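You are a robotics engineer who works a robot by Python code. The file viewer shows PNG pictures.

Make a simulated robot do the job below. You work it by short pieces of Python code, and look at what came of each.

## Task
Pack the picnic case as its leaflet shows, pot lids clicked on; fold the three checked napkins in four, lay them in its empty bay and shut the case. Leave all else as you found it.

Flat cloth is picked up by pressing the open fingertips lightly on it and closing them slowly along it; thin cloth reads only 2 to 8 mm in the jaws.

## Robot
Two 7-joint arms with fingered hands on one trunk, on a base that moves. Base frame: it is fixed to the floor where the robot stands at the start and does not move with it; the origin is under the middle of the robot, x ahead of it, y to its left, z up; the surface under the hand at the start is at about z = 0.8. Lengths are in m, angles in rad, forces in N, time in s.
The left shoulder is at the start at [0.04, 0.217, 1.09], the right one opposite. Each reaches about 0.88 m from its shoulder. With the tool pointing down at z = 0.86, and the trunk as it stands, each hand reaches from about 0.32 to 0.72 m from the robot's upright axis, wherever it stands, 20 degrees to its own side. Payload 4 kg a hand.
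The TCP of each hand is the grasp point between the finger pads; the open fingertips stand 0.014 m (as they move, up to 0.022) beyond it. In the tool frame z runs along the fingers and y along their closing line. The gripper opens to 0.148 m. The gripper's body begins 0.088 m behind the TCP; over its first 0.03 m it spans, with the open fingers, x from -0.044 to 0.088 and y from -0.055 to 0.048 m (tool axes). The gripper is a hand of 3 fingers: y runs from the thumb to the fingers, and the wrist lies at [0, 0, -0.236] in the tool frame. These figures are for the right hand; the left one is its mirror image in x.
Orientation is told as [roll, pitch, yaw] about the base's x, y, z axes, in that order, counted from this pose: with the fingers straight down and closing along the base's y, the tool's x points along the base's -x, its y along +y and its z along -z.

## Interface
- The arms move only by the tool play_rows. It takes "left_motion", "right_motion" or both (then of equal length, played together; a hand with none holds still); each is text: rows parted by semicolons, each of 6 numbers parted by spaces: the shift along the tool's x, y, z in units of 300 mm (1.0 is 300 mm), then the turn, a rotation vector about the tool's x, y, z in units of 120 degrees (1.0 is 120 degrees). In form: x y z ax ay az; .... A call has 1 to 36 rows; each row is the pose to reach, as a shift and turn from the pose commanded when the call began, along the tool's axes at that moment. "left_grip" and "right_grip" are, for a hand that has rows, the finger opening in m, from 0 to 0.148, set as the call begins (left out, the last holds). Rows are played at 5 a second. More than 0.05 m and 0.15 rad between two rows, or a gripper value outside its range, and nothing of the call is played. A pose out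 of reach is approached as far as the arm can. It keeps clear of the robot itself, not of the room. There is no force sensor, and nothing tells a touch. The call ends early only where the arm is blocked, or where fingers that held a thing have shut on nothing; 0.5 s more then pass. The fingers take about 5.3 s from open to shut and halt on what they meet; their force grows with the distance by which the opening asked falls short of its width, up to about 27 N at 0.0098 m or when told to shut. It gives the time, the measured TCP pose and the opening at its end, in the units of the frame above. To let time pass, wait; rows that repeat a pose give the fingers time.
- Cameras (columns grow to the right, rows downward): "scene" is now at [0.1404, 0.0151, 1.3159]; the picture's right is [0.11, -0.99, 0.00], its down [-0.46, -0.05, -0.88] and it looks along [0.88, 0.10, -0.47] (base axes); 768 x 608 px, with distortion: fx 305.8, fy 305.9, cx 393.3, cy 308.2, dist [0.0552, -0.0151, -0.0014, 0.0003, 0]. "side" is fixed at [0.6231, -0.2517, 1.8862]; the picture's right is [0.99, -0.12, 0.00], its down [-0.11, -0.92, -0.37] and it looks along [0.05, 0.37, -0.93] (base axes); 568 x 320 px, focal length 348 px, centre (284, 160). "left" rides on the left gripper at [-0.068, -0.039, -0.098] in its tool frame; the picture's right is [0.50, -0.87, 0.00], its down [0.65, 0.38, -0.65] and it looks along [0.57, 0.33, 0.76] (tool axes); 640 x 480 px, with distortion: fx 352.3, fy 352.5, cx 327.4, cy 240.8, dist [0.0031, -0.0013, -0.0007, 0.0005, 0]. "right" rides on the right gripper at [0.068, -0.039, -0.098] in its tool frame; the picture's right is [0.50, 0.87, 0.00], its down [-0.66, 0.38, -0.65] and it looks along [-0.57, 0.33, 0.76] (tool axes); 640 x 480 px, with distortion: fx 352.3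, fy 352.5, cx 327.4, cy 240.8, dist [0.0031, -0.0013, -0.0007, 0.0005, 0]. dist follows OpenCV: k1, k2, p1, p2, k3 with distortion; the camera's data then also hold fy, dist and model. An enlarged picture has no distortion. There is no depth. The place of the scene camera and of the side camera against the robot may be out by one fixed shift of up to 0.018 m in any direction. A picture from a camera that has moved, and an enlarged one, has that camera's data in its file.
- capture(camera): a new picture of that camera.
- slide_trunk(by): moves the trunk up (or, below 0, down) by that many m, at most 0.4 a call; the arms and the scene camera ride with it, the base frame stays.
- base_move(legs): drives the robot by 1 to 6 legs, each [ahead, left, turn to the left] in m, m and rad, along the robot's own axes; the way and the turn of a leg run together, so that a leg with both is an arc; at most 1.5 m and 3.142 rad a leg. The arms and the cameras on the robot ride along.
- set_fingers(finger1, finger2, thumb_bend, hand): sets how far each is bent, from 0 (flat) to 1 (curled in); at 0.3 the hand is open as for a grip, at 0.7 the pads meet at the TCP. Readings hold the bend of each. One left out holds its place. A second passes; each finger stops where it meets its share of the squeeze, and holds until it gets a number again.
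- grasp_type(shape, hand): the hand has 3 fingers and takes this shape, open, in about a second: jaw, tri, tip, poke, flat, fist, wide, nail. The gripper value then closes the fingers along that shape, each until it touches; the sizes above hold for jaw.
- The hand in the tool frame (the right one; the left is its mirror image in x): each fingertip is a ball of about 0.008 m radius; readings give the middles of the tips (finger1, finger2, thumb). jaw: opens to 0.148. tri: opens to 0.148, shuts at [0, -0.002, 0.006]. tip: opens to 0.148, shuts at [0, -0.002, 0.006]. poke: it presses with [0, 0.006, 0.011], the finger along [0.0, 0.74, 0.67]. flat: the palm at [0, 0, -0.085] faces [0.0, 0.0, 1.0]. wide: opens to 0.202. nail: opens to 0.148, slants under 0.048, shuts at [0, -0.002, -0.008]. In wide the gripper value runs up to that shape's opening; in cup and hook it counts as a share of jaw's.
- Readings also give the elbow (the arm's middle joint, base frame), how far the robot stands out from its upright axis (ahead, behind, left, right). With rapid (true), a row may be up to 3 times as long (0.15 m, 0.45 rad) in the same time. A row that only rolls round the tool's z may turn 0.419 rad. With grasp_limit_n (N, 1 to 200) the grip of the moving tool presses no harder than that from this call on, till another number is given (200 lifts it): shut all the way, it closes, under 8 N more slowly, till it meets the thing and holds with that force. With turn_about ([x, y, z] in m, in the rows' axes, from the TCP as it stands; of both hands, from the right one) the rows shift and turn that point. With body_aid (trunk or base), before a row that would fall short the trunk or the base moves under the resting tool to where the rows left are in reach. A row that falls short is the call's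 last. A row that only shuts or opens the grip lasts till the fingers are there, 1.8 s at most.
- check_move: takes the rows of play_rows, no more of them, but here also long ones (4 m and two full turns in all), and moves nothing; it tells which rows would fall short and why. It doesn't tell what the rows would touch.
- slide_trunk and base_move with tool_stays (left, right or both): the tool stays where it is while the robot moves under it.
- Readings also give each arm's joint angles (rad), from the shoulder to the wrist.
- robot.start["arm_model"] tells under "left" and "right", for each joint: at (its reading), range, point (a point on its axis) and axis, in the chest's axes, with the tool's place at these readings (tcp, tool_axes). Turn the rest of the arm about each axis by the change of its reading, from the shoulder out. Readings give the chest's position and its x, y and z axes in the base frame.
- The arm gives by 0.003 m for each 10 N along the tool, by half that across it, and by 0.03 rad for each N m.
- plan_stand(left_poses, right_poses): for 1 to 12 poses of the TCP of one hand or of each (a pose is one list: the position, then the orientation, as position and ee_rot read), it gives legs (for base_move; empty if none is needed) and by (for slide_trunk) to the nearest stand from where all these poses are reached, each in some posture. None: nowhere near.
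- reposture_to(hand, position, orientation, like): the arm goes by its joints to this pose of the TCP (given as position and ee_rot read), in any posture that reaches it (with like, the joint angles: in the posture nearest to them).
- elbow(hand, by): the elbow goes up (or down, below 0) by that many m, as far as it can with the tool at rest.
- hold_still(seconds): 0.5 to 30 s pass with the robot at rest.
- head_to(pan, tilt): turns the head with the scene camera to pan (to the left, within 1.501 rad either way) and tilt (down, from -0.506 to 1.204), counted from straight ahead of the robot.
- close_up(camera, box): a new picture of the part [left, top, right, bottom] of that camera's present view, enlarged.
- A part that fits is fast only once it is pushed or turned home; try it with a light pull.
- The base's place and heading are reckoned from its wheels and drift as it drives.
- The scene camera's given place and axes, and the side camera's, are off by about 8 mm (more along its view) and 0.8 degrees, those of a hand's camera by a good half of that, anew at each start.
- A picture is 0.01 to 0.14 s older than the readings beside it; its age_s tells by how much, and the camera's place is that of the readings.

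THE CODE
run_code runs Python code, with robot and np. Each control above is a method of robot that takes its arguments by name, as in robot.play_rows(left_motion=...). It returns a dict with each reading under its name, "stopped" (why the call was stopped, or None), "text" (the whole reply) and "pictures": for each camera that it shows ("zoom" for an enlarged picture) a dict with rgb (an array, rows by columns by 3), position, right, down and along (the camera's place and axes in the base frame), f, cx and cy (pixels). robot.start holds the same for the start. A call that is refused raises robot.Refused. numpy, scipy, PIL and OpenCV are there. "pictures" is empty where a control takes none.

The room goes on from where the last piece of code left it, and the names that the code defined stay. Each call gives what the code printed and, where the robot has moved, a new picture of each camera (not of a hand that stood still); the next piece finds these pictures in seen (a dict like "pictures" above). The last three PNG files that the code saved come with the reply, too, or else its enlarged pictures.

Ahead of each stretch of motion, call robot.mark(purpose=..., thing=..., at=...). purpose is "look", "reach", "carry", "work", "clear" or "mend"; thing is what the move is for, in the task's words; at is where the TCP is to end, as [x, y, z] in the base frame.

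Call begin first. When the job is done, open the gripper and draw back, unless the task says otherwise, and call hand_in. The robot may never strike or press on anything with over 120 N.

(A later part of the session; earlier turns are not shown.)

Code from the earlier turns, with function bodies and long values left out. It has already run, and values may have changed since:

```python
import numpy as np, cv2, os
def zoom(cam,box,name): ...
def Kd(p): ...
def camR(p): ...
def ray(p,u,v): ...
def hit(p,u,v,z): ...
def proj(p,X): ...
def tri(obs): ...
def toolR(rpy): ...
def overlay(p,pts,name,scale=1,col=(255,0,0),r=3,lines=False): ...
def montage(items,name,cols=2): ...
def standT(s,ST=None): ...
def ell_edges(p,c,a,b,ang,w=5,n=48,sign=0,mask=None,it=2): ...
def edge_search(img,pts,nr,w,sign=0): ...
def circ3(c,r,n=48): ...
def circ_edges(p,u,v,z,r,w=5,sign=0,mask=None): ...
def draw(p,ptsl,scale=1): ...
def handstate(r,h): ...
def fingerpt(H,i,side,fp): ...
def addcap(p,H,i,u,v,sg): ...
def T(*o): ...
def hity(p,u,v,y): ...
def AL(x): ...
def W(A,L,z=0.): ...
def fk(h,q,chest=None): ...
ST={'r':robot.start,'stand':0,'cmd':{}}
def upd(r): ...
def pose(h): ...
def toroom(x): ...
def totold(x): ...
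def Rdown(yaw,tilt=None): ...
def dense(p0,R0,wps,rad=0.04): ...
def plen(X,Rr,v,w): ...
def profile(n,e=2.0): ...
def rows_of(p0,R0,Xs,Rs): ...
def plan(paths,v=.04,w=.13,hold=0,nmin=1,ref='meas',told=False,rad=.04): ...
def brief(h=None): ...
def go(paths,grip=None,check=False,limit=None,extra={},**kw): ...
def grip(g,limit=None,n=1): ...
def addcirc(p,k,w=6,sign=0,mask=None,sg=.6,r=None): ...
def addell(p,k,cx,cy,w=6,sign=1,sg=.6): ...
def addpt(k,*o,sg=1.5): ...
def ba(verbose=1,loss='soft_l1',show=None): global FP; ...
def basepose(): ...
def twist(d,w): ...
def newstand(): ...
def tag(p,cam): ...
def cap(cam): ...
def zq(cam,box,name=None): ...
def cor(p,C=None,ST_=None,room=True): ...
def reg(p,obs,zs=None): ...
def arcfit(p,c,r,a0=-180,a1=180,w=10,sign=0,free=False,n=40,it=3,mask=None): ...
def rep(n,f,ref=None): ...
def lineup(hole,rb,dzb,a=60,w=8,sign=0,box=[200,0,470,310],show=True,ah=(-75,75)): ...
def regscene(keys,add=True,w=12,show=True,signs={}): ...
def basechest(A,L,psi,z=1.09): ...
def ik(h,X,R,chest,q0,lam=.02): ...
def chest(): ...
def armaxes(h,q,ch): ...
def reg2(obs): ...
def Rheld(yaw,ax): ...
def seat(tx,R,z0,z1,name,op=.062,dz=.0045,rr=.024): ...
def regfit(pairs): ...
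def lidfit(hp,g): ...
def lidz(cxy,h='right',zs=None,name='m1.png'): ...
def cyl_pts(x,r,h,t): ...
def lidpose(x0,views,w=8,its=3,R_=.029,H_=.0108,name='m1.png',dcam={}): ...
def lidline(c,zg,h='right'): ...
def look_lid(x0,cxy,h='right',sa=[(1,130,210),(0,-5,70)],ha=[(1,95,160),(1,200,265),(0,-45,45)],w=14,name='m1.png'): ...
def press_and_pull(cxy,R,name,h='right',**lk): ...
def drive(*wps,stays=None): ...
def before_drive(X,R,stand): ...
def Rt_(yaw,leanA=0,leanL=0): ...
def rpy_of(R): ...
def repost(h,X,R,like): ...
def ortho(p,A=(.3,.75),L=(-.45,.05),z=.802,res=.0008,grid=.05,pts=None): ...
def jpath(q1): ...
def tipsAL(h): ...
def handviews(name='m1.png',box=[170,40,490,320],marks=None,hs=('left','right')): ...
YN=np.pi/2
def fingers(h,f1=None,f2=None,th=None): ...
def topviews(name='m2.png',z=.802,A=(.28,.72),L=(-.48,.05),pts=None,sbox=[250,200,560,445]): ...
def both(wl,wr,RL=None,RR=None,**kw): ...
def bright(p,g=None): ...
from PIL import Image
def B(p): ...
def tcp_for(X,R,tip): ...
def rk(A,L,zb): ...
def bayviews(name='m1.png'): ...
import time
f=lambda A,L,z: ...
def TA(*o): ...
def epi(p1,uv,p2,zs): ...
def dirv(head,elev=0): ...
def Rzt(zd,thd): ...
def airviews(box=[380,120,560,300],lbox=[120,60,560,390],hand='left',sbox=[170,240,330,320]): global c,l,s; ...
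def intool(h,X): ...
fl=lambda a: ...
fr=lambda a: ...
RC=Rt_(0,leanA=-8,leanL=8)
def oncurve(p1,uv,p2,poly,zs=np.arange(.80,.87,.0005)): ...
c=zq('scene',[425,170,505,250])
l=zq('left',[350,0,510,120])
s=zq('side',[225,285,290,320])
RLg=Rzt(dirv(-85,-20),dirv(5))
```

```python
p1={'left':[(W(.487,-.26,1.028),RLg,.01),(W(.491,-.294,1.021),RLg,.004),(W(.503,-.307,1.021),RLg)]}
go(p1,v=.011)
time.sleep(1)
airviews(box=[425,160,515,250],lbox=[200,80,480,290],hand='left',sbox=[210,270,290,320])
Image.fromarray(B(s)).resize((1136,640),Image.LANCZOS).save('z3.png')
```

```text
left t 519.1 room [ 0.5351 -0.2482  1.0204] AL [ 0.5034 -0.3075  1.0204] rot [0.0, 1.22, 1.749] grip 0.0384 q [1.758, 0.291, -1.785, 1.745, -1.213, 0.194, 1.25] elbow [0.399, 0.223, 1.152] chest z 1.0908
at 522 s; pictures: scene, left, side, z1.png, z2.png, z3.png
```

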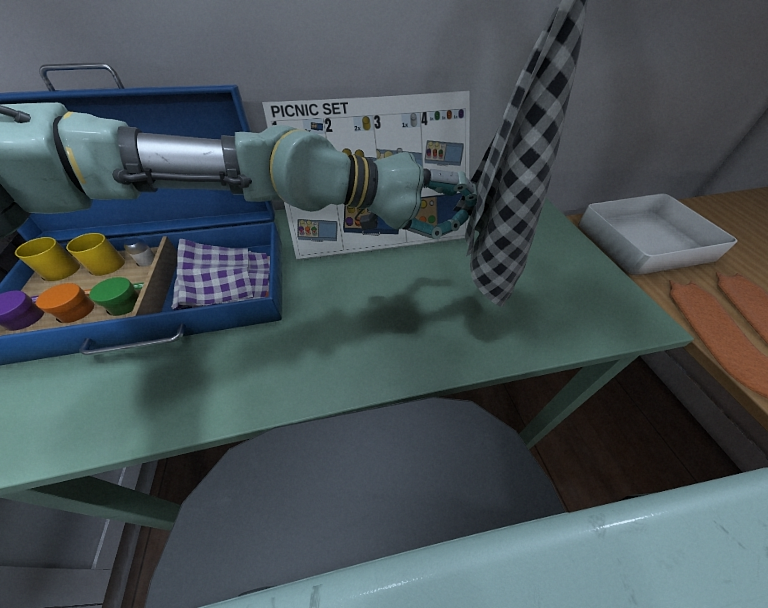

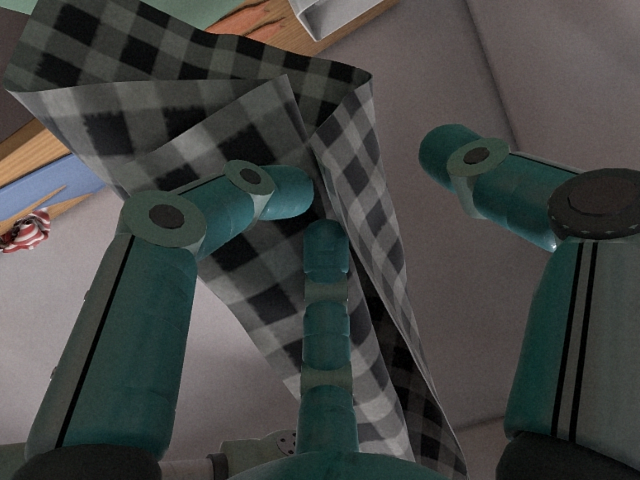

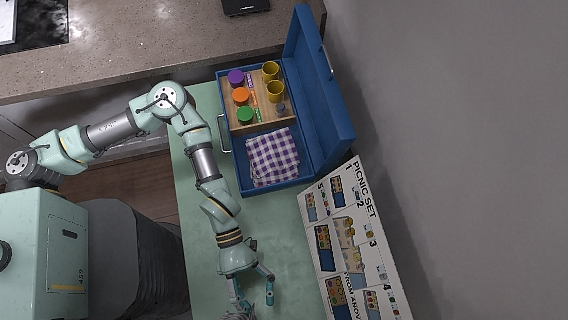

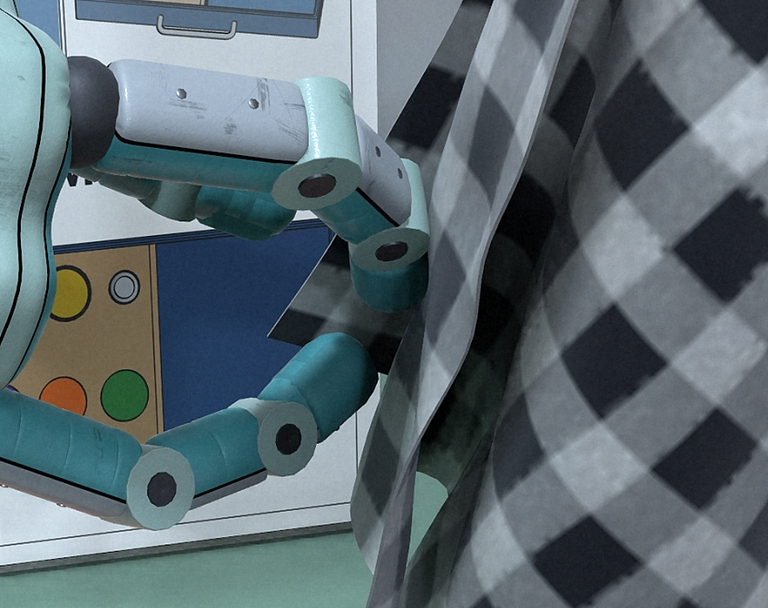

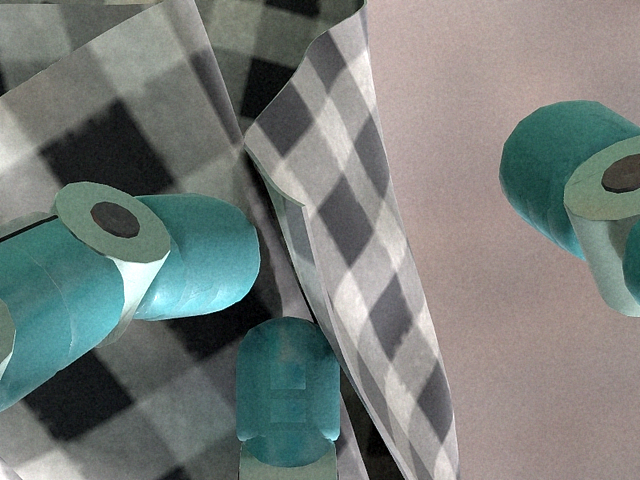

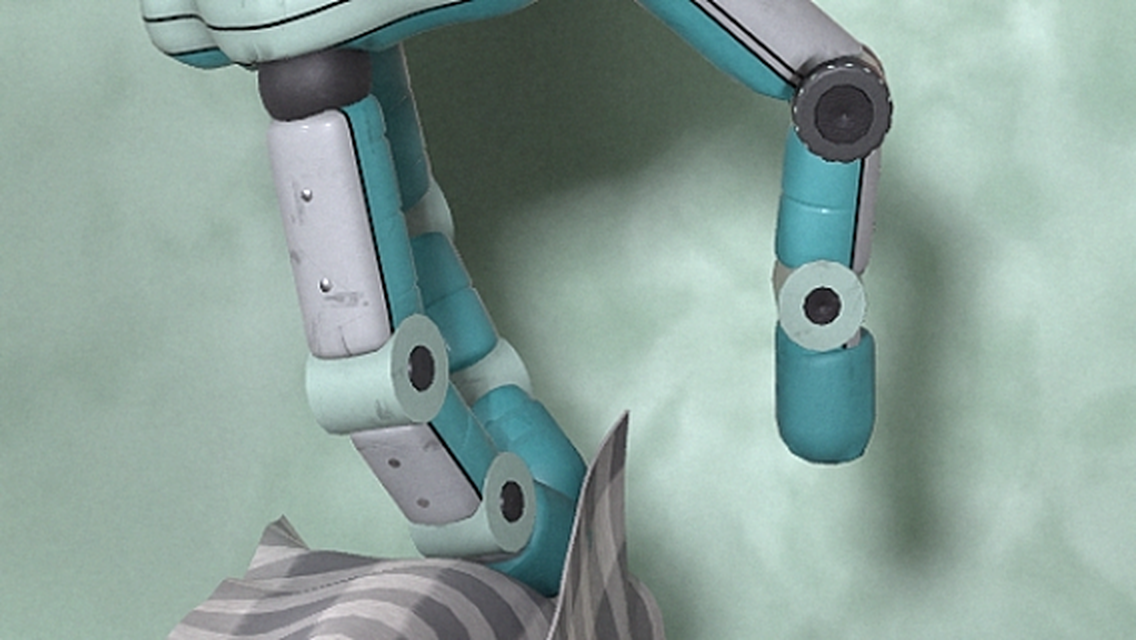

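```python
X,res=T((c,268,337),(s,314,205),(l,303,207));print(AL(X),res,intool('left',X))
t=intool('left',X)
if t[2]<-.004:
    fingers('left',th=.74)
    l=zq('left',[200,80,480,290]);Image.fromarray(B(l)).save('z2.png');c=zq('scene',[425,160,515,250]);Image.fromarray(B(c)).save('z1.png')
```

```text
[ 0.514  -0.3013  1.0039] [0.0002, 0.0001, 0.0002] [-0.0173 -0.011   0.0007]
at 522 s; pictures: none, as the robot has not moved
```

```python
G2=W(.503,-.307,1.021)+RLg@np.array([.001,-.007,.016])
go({'left':[(G2,RLg)]},v=.008)
time.sleep(1)
airviews(box=[425,160,515,250],lbox=[200,80,480,290],hand='left',sbox=[210,270,290,320])
Image.fromarray(B(s)).resize((1136,640),Image.LANCZOS).save('z3.png')
```

```text
left t 522.8 room [ 0.5443 -0.2613  1.0171] AL [ 0.5111 -0.3215  1.0171] rot [-0.023, 1.222, 1.737] grip 0.0384 q [1.749, 0.25, -1.789, 1.696, -1.216, 0.185, 1.251] elbow [0.404, 0.209, 1.149] chest z 1.0908
at 524 s; pictures: scene, left, side, z1.png, z2.png, z3.png
```

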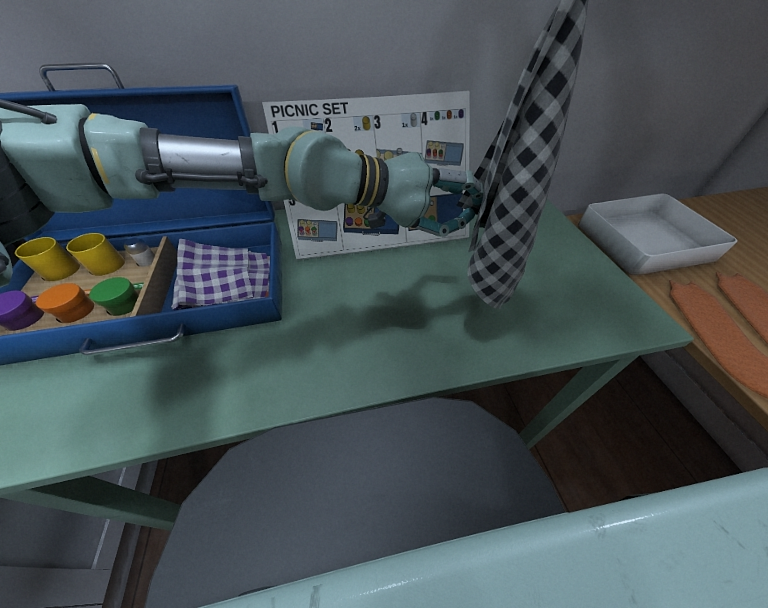

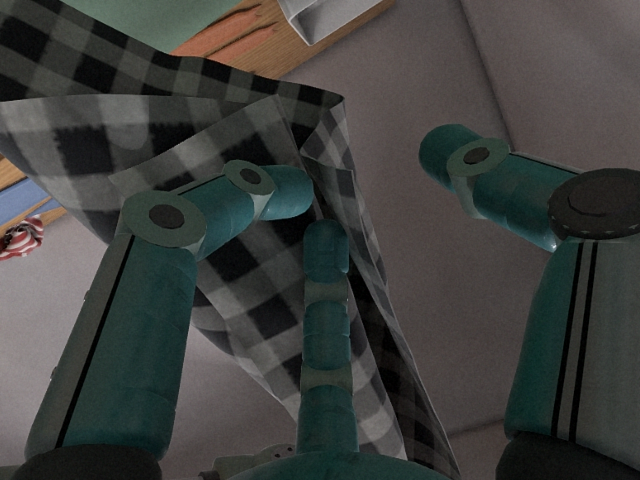

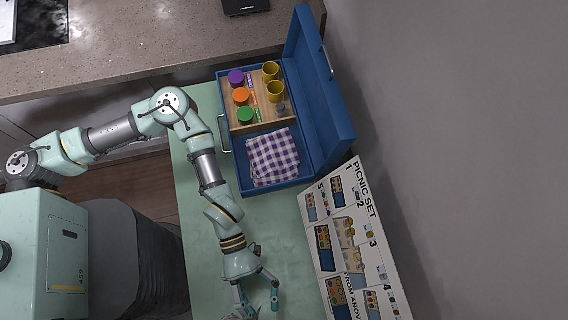

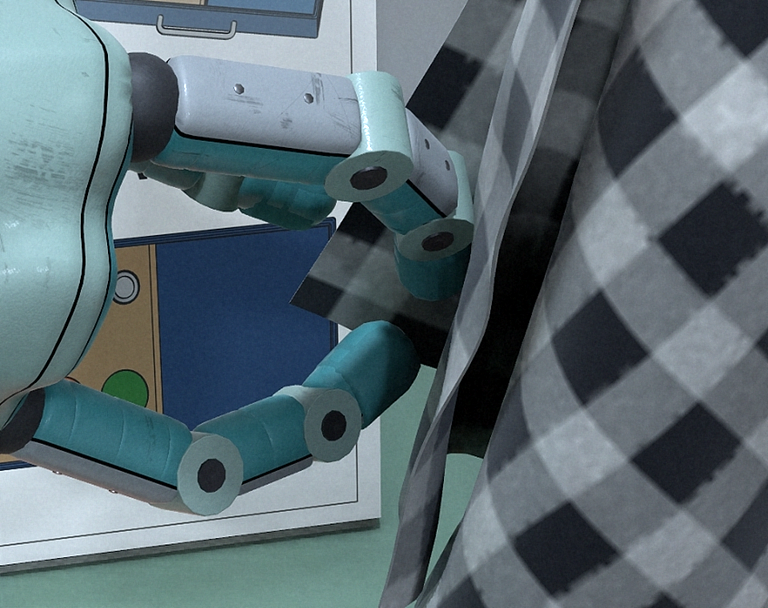

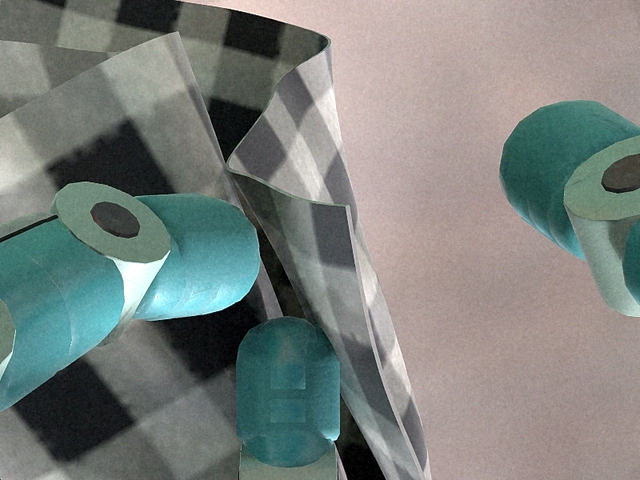

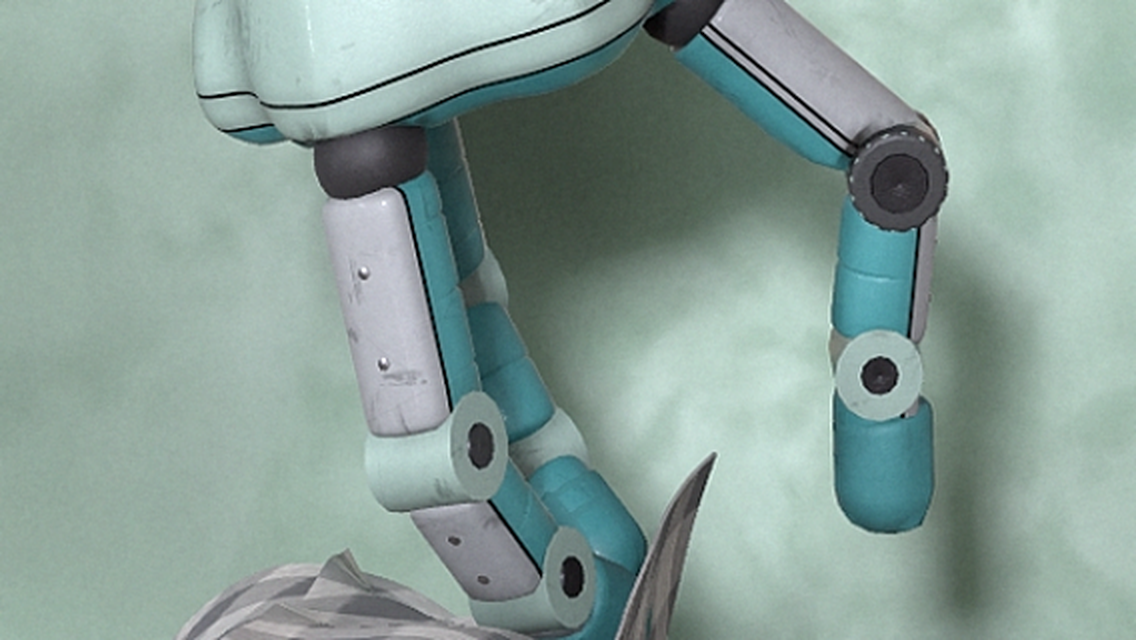

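```python
fingers('left',th=.74)
r=upd(robot.hold_still(seconds=.5));print(r['left_bend'],r['left_grip_width'])
l=zq('left',[200,80,480,290]);Image.fromarray(B(l)).save('z0.png')
robot.mark(purpose='work',thing='black checked napkin',at=[float(x) for x in W(.39,-.2,1.13)])
YR=YN+2.9
RLh=Rt_(YN,leanL=8);RRh=Rt_(YR,leanL=-2)
p1={'left':[(W(.47,-.18,1.06),Rt_(YN,leanL=42),.05),(W(.39,-.07,1.13),RLh)],'right':[(W(.43,-.345,1.21),Rt_(3.4,leanL=-8,leanA=-2),.05),(W(.39,-.33,1.13),RRh)]}
go(p1,check=True)
go(p1,v=.022,w=.13)
time.sleep(1.5)
airviews(box=[250,30,600,380],lbox=[120,0,560,330],hand='right',sbox=[150,190,330,320])
```

```text
left t 526.0 bend [0.67, 0.67, 0.71] tips [[-0.0117, 0.0072, 0.0068], [0.0119, 0.0067, 0.0059], [-0.0005, -0.0038, 0.0035]] w 0.0021 z 1.0171
[0.66, 0.66, 0.73] 0.0018
19 rows: every row is in reach
left fingertips at the last pose, as now bent (base frame): [[0.388, -0.019, 1.122], [0.391, -0.043, 1.125], [0.4, -0.03, 1.127]]
right fingertips at the last pose, as now bent (base frame): [[0.433, -0.276, 1.124], [0.43, -0.301, 1.124], [0.42, -0.288, 1.127]]
left t 531.9 room [ 0.3953 -0.0251  1.1291] AL [ 0.3898 -0.0699  1.1291] rot [0.007, 0.143, 1.674] grip 0.002 q [2.505, 0.394, -1.908, 1.812, -1.161, 1.613, 0.764] elbow [0.258, 0.25, 1.366] chest z 1.0909
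right t 531.9 room [ 0.4245 -0.2832  1.13  ] AL [ 0.3895 -0.3296  1.13  ] rot [-0.009, 0.037, -1.712] grip 0.0015 q [2.386, 0.792, -1.749, 1.881, -1.655, 2.183, -2.578] elbow [0.297, -0.536, 1.29] chest z 1.0909
at 533 s; pictures: scene, right, left, side, z1.png, z2.png, z3.png
```

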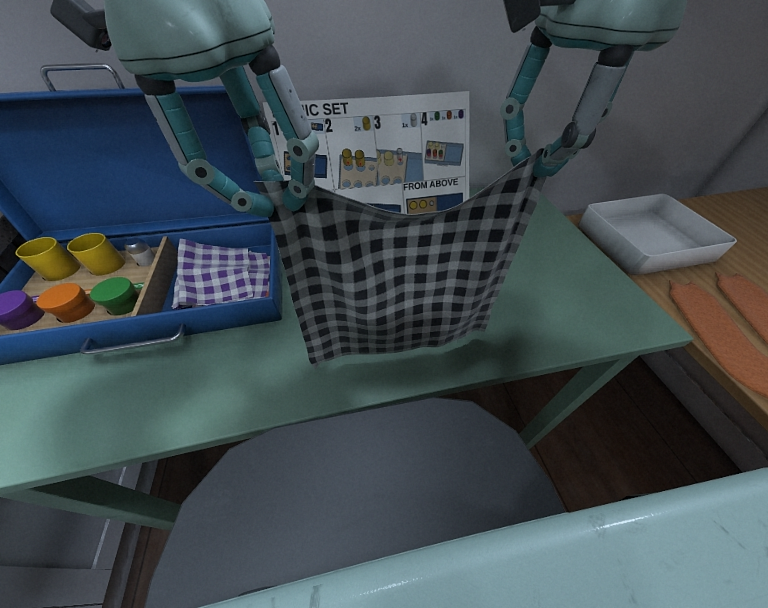

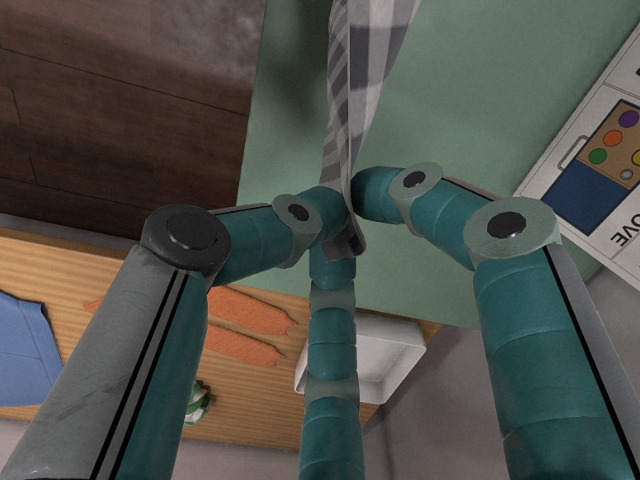

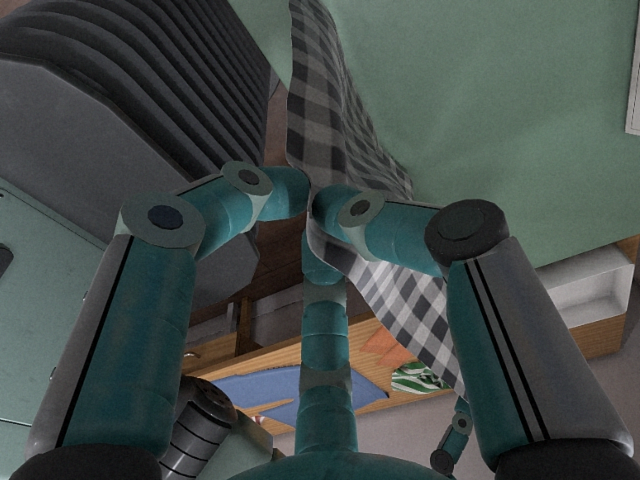

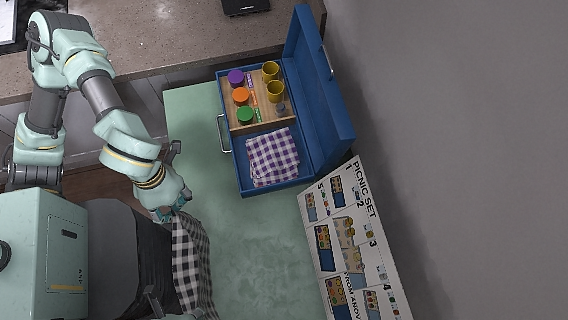

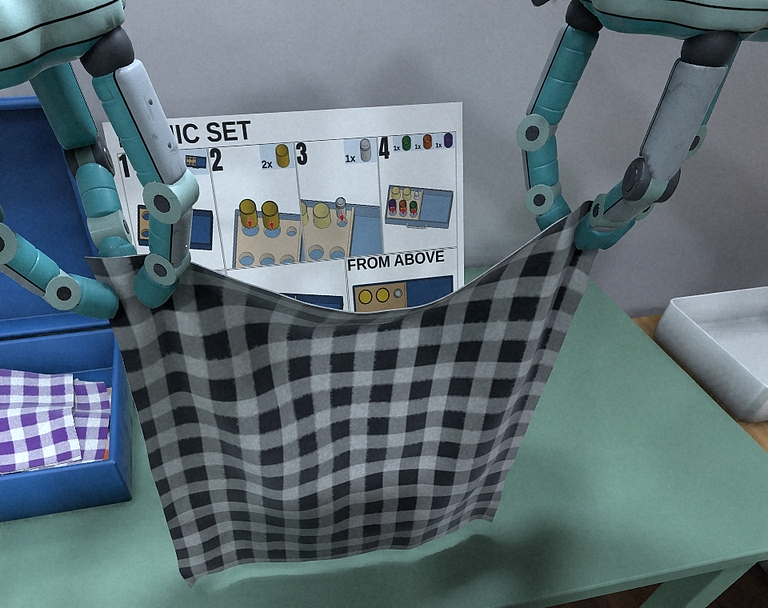

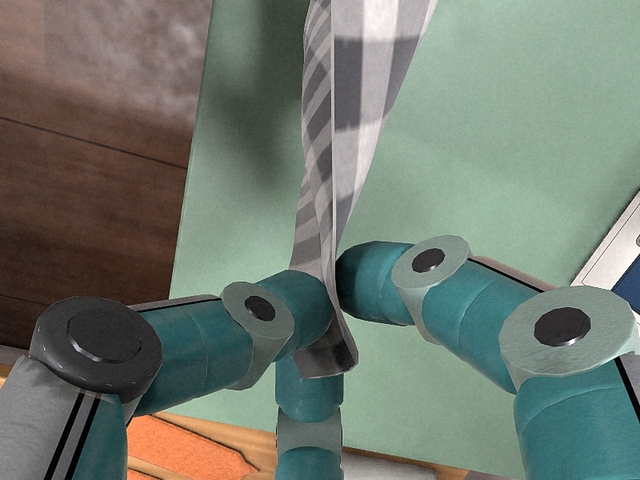

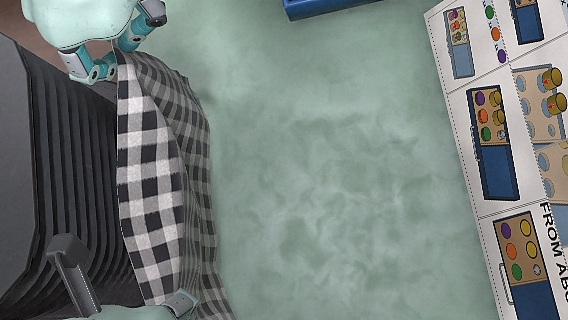

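```python
lf=cap('left');print(AL(hit(cor(c),190,587,.825)),AL(hit(cor(c),494,521,.825)))
robot.mark(purpose='work',thing='black checked napkin',at=[float(x) for x in W(.585,-.2,.95)])
LL,LR=-.066,-.34
RLh=Rt_(YN,leanL=6);RRh=Rt_(YR+.05,leanL=0)
RL2=Rt_(YN,leanL=6,leanA=-8);RR2=Rt_(YR+.08,leanL=-2,leanA=-8)
p1={'left':[(W(.397,LL,1.112),RLh,.01),(W(.45,LL,1.08),RLh,.03),(W(.53,LL,1.01),RL2,.03),(W(.585,LL,.953),RL2)],
    'right':[(W(.397,LR,1.112),RRh,.01),(W(.45,LR,1.08),RRh,.03),(W(.53,LR,1.01),RR2,.03),(W(.585,LR,.953),RR2)]}
go(p1,check=True)
go(p1,v=.025)
topviews()
```

```text
[ 0.3864 -0.0485  0.825 ] [ 0.3972 -0.3517  0.825 ]
9 rows: every row is in reach
left fingertips at the last pose, as now bent (base frame): [[0.584, 0.004, 0.946], [0.586, -0.02, 0.949], [0.595, -0.007, 0.952]]
right fingertips at the last pose, as now bent (base frame): [[0.629, -0.267, 0.949], [0.627, -0.293, 0.948], [0.617, -0.28, 0.95]]
left t 536.1 room [0.5893 0.0007 0.9537] AL [ 0.5855 -0.0664  0.9537] rot [-0.14, 0.106, 1.66] grip 0.002 q [2.094, 0.258, -2.126, 1.48, -1.435, 1.292, 0.675] elbow [0.366, 0.213, 1.258] chest z 1.0906
right t 536.1 room [ 0.6203 -0.2725  0.953 ] AL [ 0.5853 -0.3413  0.953 ] rot [0.131, 0.051, -1.632] grip 0.0015 q [1.929, 0.667, -1.838, 1.543, -1.895, 1.705, -2.679] elbow [0.388, -0.492, 1.191] chest z 1.0906
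at 536 s; pictures: scene, right, left, side, m2.png
```

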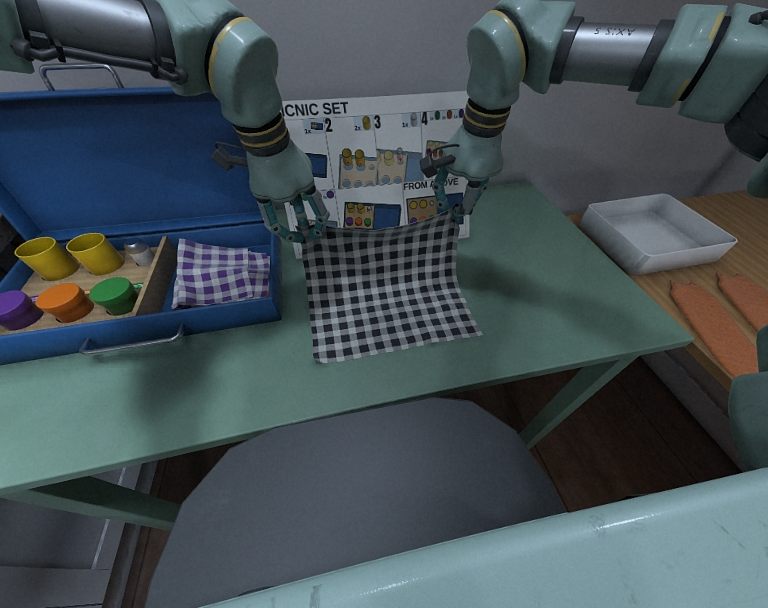

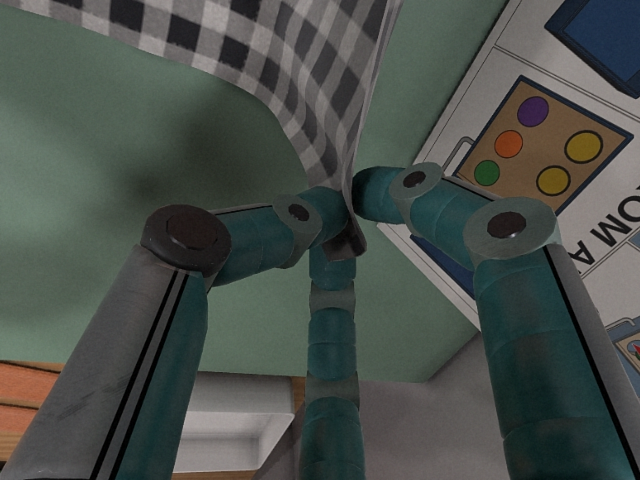

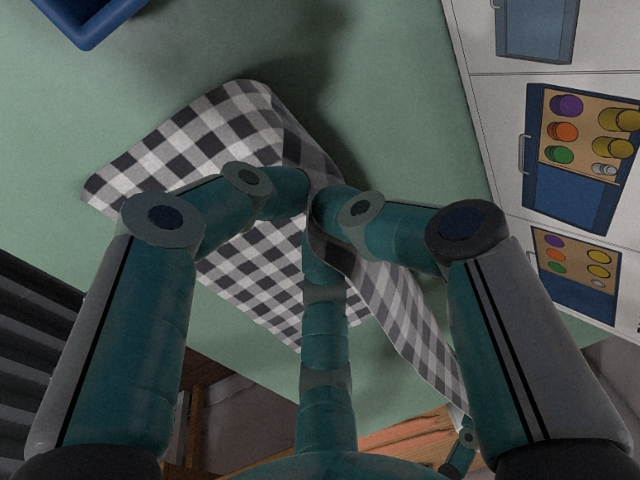

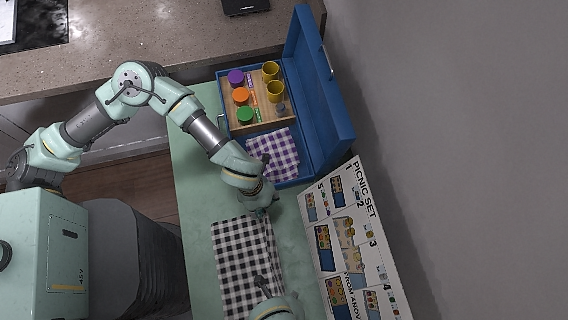

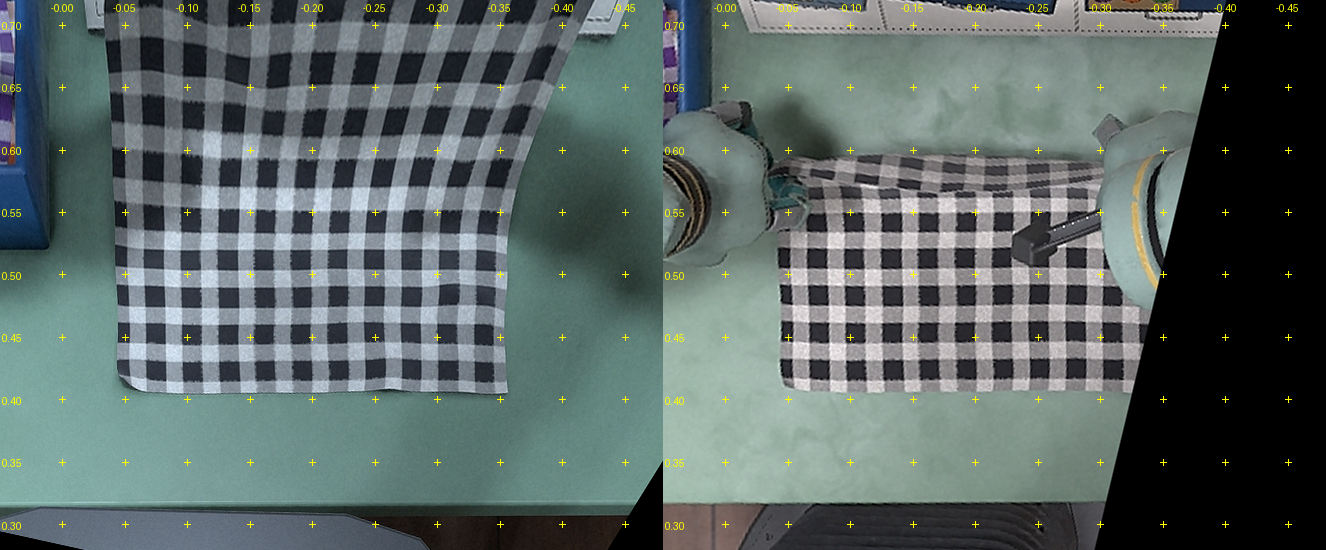

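```python
robot.mark(purpose='work',thing='black checked napkin',at=[float(x) for x in W(.426,-.2,.83)])
YR2=YR+.06
fl=lambda a:Rt_(YN,leanL=4,leanA=a);fr=lambda a:Rt_(YR2,leanL=-3,leanA=a)
LL,LR=-.062,-.338
p1={'left':[(W(.54,-.064,.937),fl(-15),.03),(W(.476,LL,.896),fl(-23),.03),(W(.438,LL,.853),fl(-28),.015),(W(.428,LL,.832),fl(-28))],
    'right':[(W(.54,-.339,.94),fr(-15),.03),(W(.474,LR,.898),fr(-23),.03),(W(.435,LR,.853),fr(-28),.015),(W(.425,LR,.832),fr(-28))]}
go(p1,check=True)
go(p1,v=.02)
topviews()
```

```text
8 rows: every row is in reach
left fingertips at the last pose, as now bent (base frame): [[0.43, -0.007, 0.822], [0.432, -0.031, 0.824], [0.439, -0.017, 0.831]]
right fingertips at the last pose, as now bent (base frame): [[0.47, -0.28, 0.832], [0.469, -0.305, 0.828], [0.459, -0.292, 0.828]]
left t 539.3 room [ 0.4327 -0.013   0.8325] AL [ 0.4284 -0.0622  0.8325] rot [-0.494, 0.066, 1.648] grip 0.002 q [2.054, 0.127, -2.314, 2.396, -2.574, 1.257, 2.131] elbow [0.382, 0.17, 1.243] chest z 1.0903
right t 539.3 room [ 0.4618 -0.2866  0.8318] AL [ 0.4262 -0.3373  0.8318] rot [0.475, 0.138, -1.618] grip 0.0015 q [1.674, 1.004, -1.932, 2.524, -2.73, 1.559, -1.796] elbow [0.326, -0.587, 1.103] chest z 1.0903
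at 539 s; pictures: scene, right, left, side, m2.png
```

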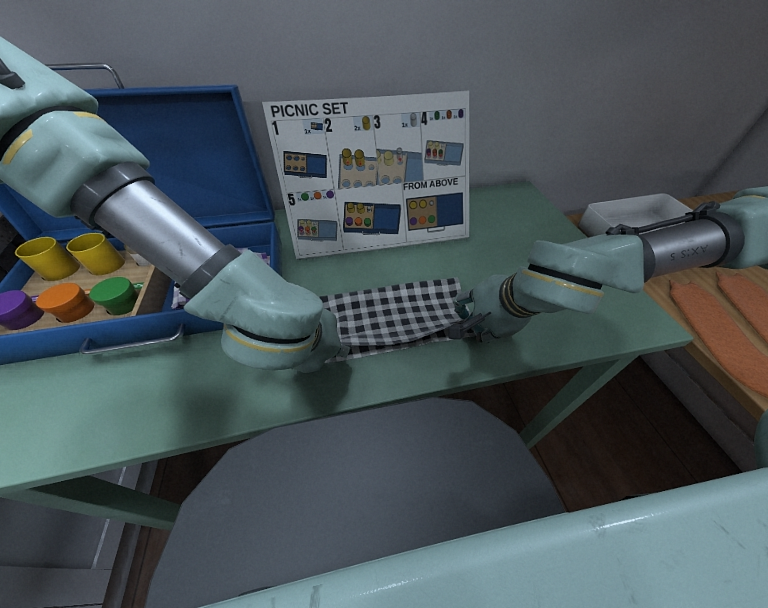

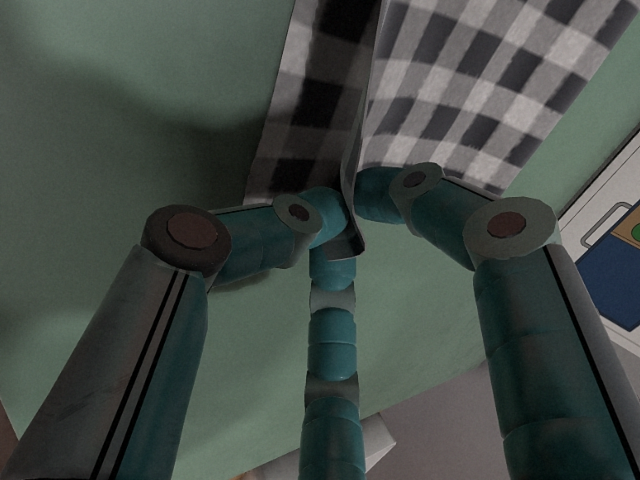

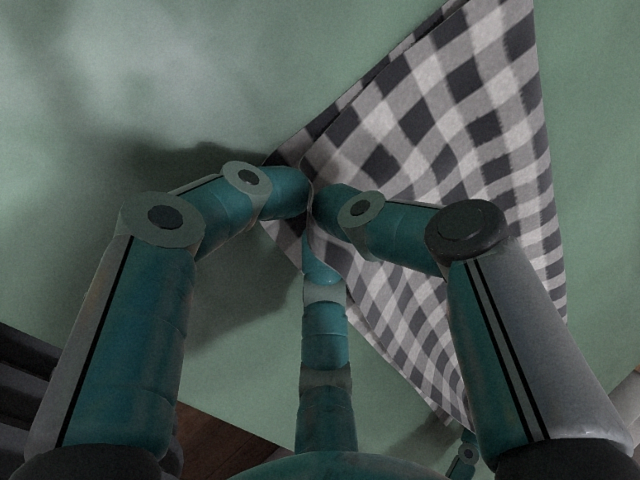

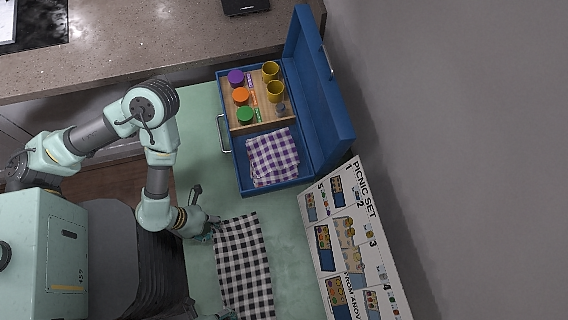

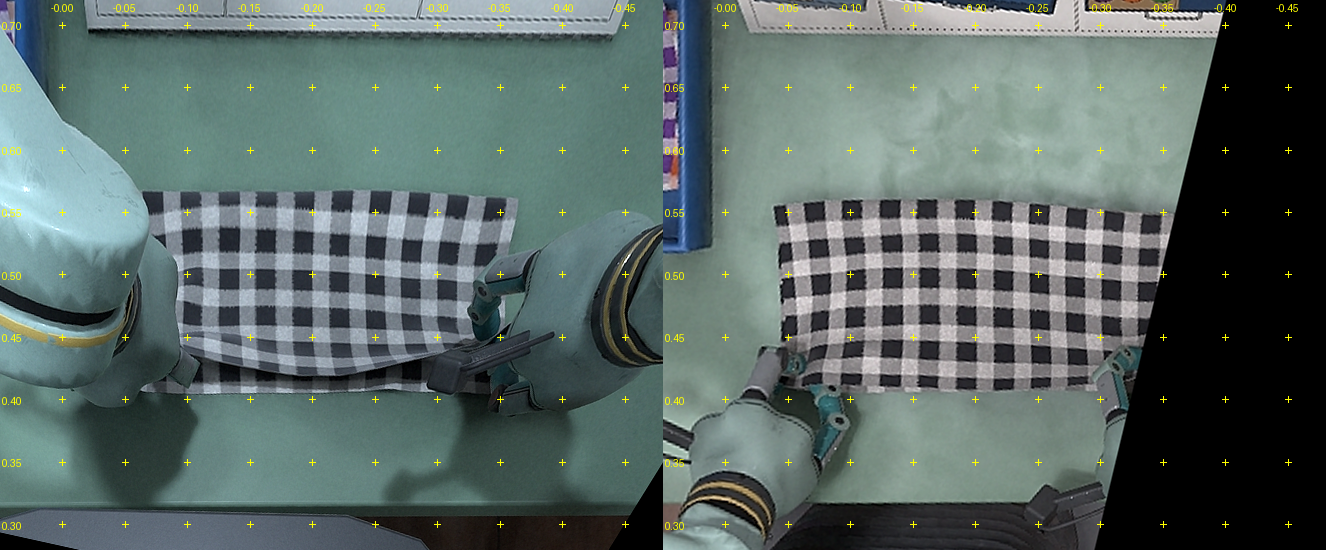

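```python
robot.mark(purpose='clear',thing='black checked napkin',at=[float(x) for x in W(.42,-.2,.89)])
fingers('right',th=.50);fingers('left',th=.38)
robot.mark(purpose='reach',thing='black checked napkin',at=[float(x) for x in W(.482,-.166,.84)])
Rp=Rt_(0,leanL=.3)
p1={'left':[(W(.418,LL,.85),fl(-23),.012),(W(.425,-.085,.89),Rt_(1.3,leanA=-12),.02),(W(.475,-.15,.885),Rt_(.25,leanA=-2),.02),(W(.482,-.166,.842),Rp)],
    'right':[(W(.415,LR,.85),fr(-22),.012),(W(.41,LR-.02,.90),fr(-12),.03),(W(.42,-.47,1.0),Rt_(YR2-1.2,leanA=-5))]}
go(p1,check=True)
go(p1,v=.022,w=.12)
print(tipsAL('left'))
topviews()
```

```text
right t 540.9 bend [0.67, 0.67, 0.58] tips [[0.0116, 0.0074, 0.0057], [-0.012, 0.007, 0.0062], [0.0006, -0.0322, 0.006]] w 0.026 z 0.8317
left t 542.6 bend [0.67, 0.67, 0.58] tips [[-0.0127, 0.007, 0.0048], [0.0118, 0.0069, 0.0062], [-0.0004, -0.0434, 0.0107]] w 0.0374 z 0.8326
16 rows: every row is in reach
left fingertips at the last pose, as now bent (base frame): [[0.512, -0.107, 0.835], [0.487, -0.11, 0.835], [0.504, -0.158, 0.831]]
right fingertips at the last pose, as now bent (base frame): [[0.479, -0.428, 0.993], [0.456, -0.435, 0.99], [0.454, -0.383, 0.989]]
left t 547.4 room [ 0.4986 -0.1092  0.8412] AL [ 0.483  -0.1652  0.8412] rot [-0.002, 0.002, 0.103] grip 0.0631 q [1.951, -0.023, -2.15, 1.571, -1.456, 1.204, -0.52] elbow [0.399, 0.113, 1.212] chest z 1.0908
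right t 547.4 room [ 0.469  -0.4184  0.9973] AL [ 0.4184 -0.469   0.9973] rot [0.017, 0.091, -2.852] grip 0.0391 q [2.107, 1.18, -1.751, 2.03, -2.039, 2.103, -1.653] elbow [0.255, -0.626, 1.172] chest z 1.0908
[[ 0.4956 -0.1582  0.8364]
 [ 0.4711 -0.1584  0.835 ]
 [ 0.483  -0.2351  0.8358]]
at 547 s; pictures: scene, right, left, side, m2.png
```

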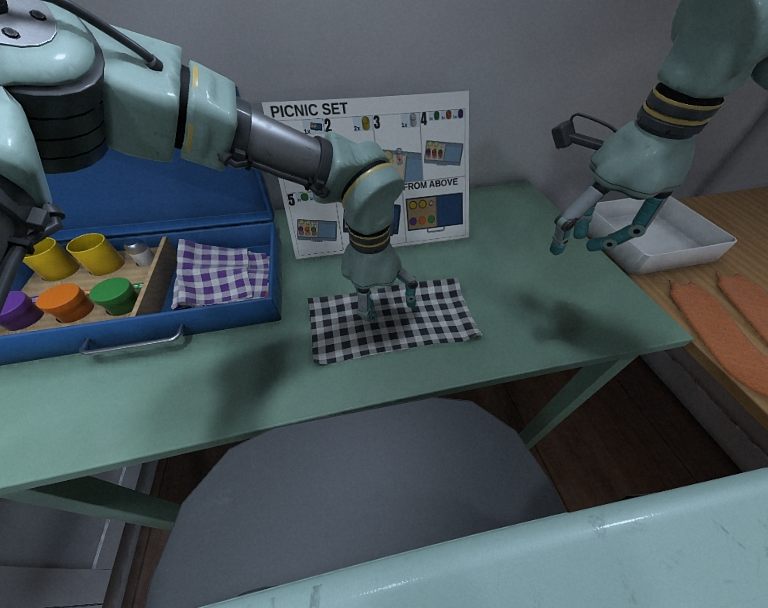

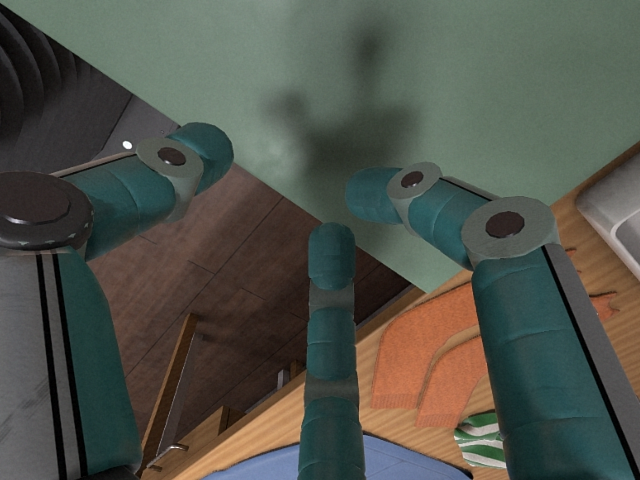

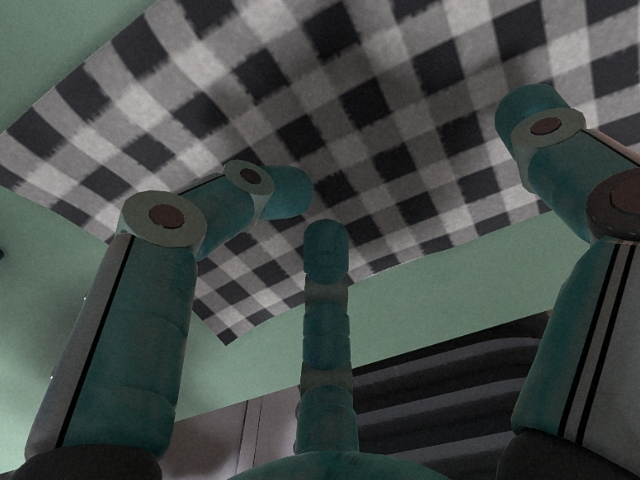

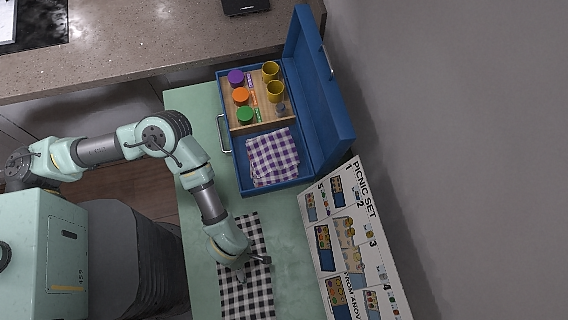

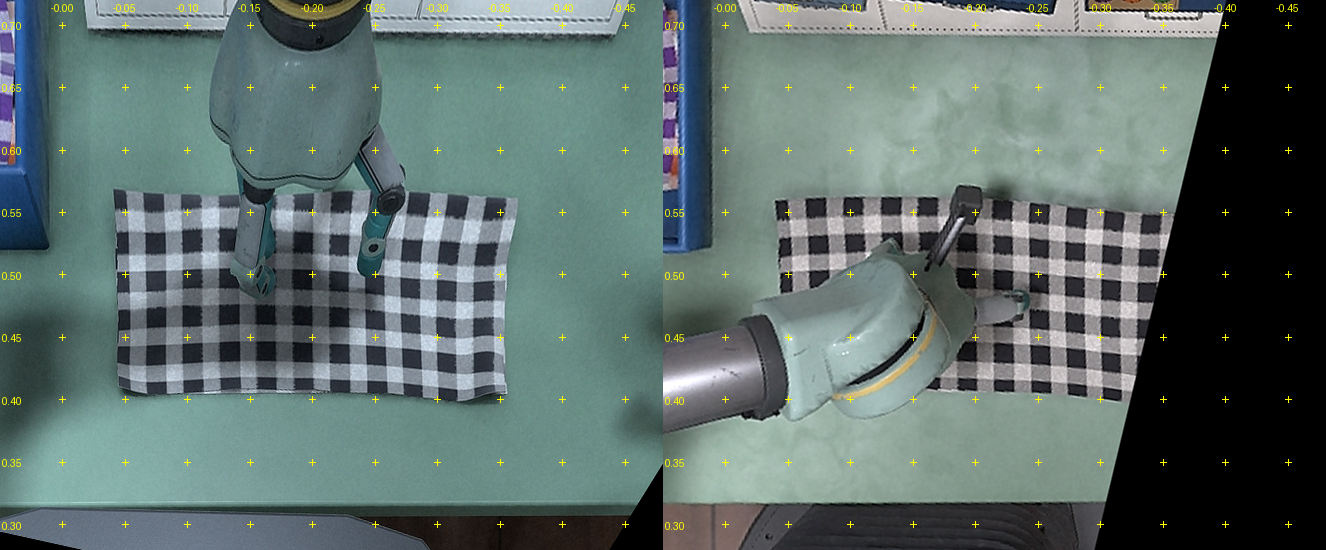

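```python
robot.mark(purpose='work',thing='black checked napkin',at=[float(x) for x in W(.482,-.165,.8125)])
go({'left':[(W(.482,-.165,.8125),Rp)]},v=.014)
print(tipsAL('left'))
fingers('left',th=.55);fingers('left',th=.74)
topviews()
```

```text
left t 549.1 room [ 0.4977 -0.1091  0.8152] AL [ 0.4821 -0.165   0.8152] rot [-0.007, 0.0, 0.098] grip 0.0624 q [1.904, -0.028, -2.173, 1.573, -1.492, 1.157, -0.483] elbow [0.404, 0.112, 1.195] chest z 1.0909
[[ 0.4946 -0.1581  0.8102]
 [ 0.4712 -0.1583  0.8083]
 [ 0.4818 -0.235   0.8102]]
left t 550.1 bend [0.67, 0.67, 0.55] tips [[-0.0125, 0.007, 0.005], [0.0109, 0.0068, 0.0069], [-0.0001, -0.0369, 0.0056]] w 0.0308 z 0.8152
left t 551.6 bend [0.67, 0.67, 0.66] tips [[-0.012, 0.0072, 0.0058], [0.0109, 0.0068, 0.0069], [0.0002, -0.0165, 0.0064]] w 0.0108 z 0.8158
at 552 s; pictures: scene, left, side, m2.png
```

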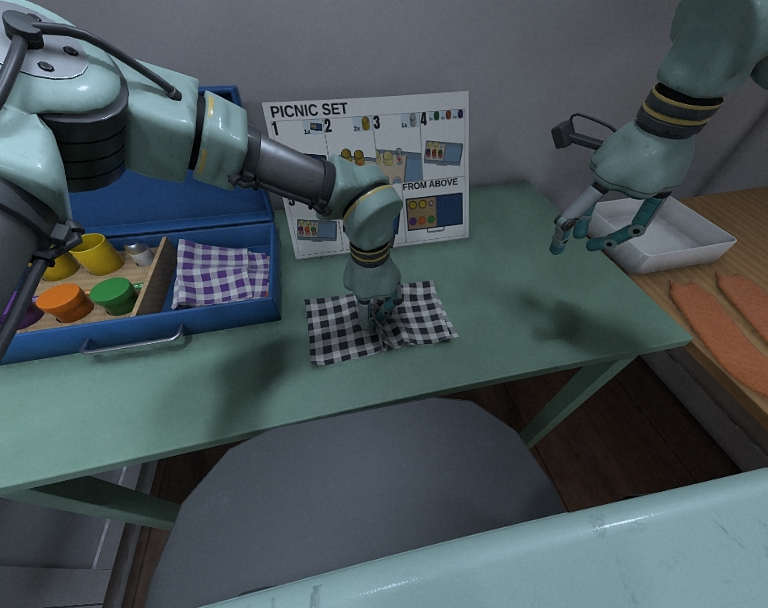

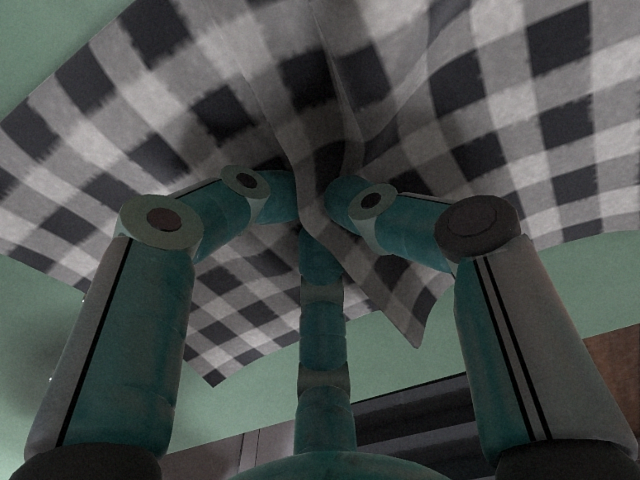

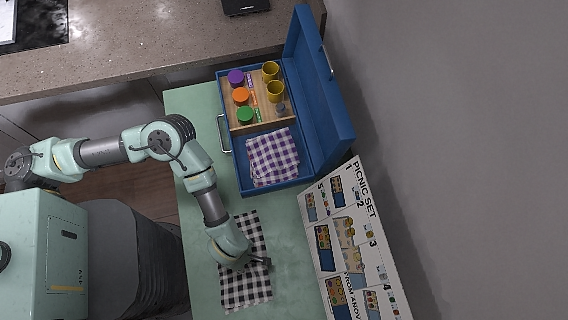

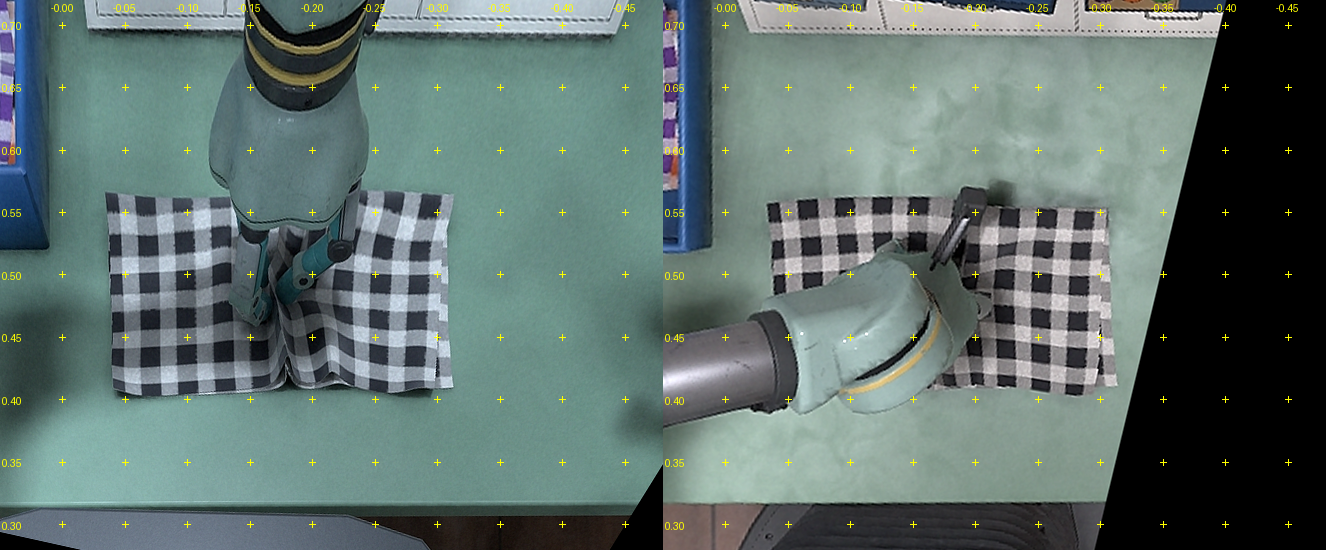

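```python
robot.mark(purpose='carry',thing='black checked napkin',at=[float(x) for x in W(.60,-.04,.985)])
p1={'left':[(W(.485,-.165,.98),Rp,.04),(W(.555,-.095,.995),Rt_(0,leanA=-4,leanL=4),.04),(W(.60,-.04,.987),RC)]}
go(p1,v=.02)
a=zq('scene',[200,150,400,340]);b=zq('side',[200,120,350,250])
montage([B(a),B(b)],'m1.png')
```

```text
left t 556.8 room [0.6001 0.0288 0.9846] AL [ 0.5995 -0.0396  0.9846] rot [-0.129, -0.138, 0.105] grip 0.0032 q [2.124, 0.311, -2.117, 1.415, -1.405, 1.365, -1.037] elbow [0.356, 0.231, 1.265] chest z 1.0908
at 557 s; pictures: scene, left, side, m1.png
```

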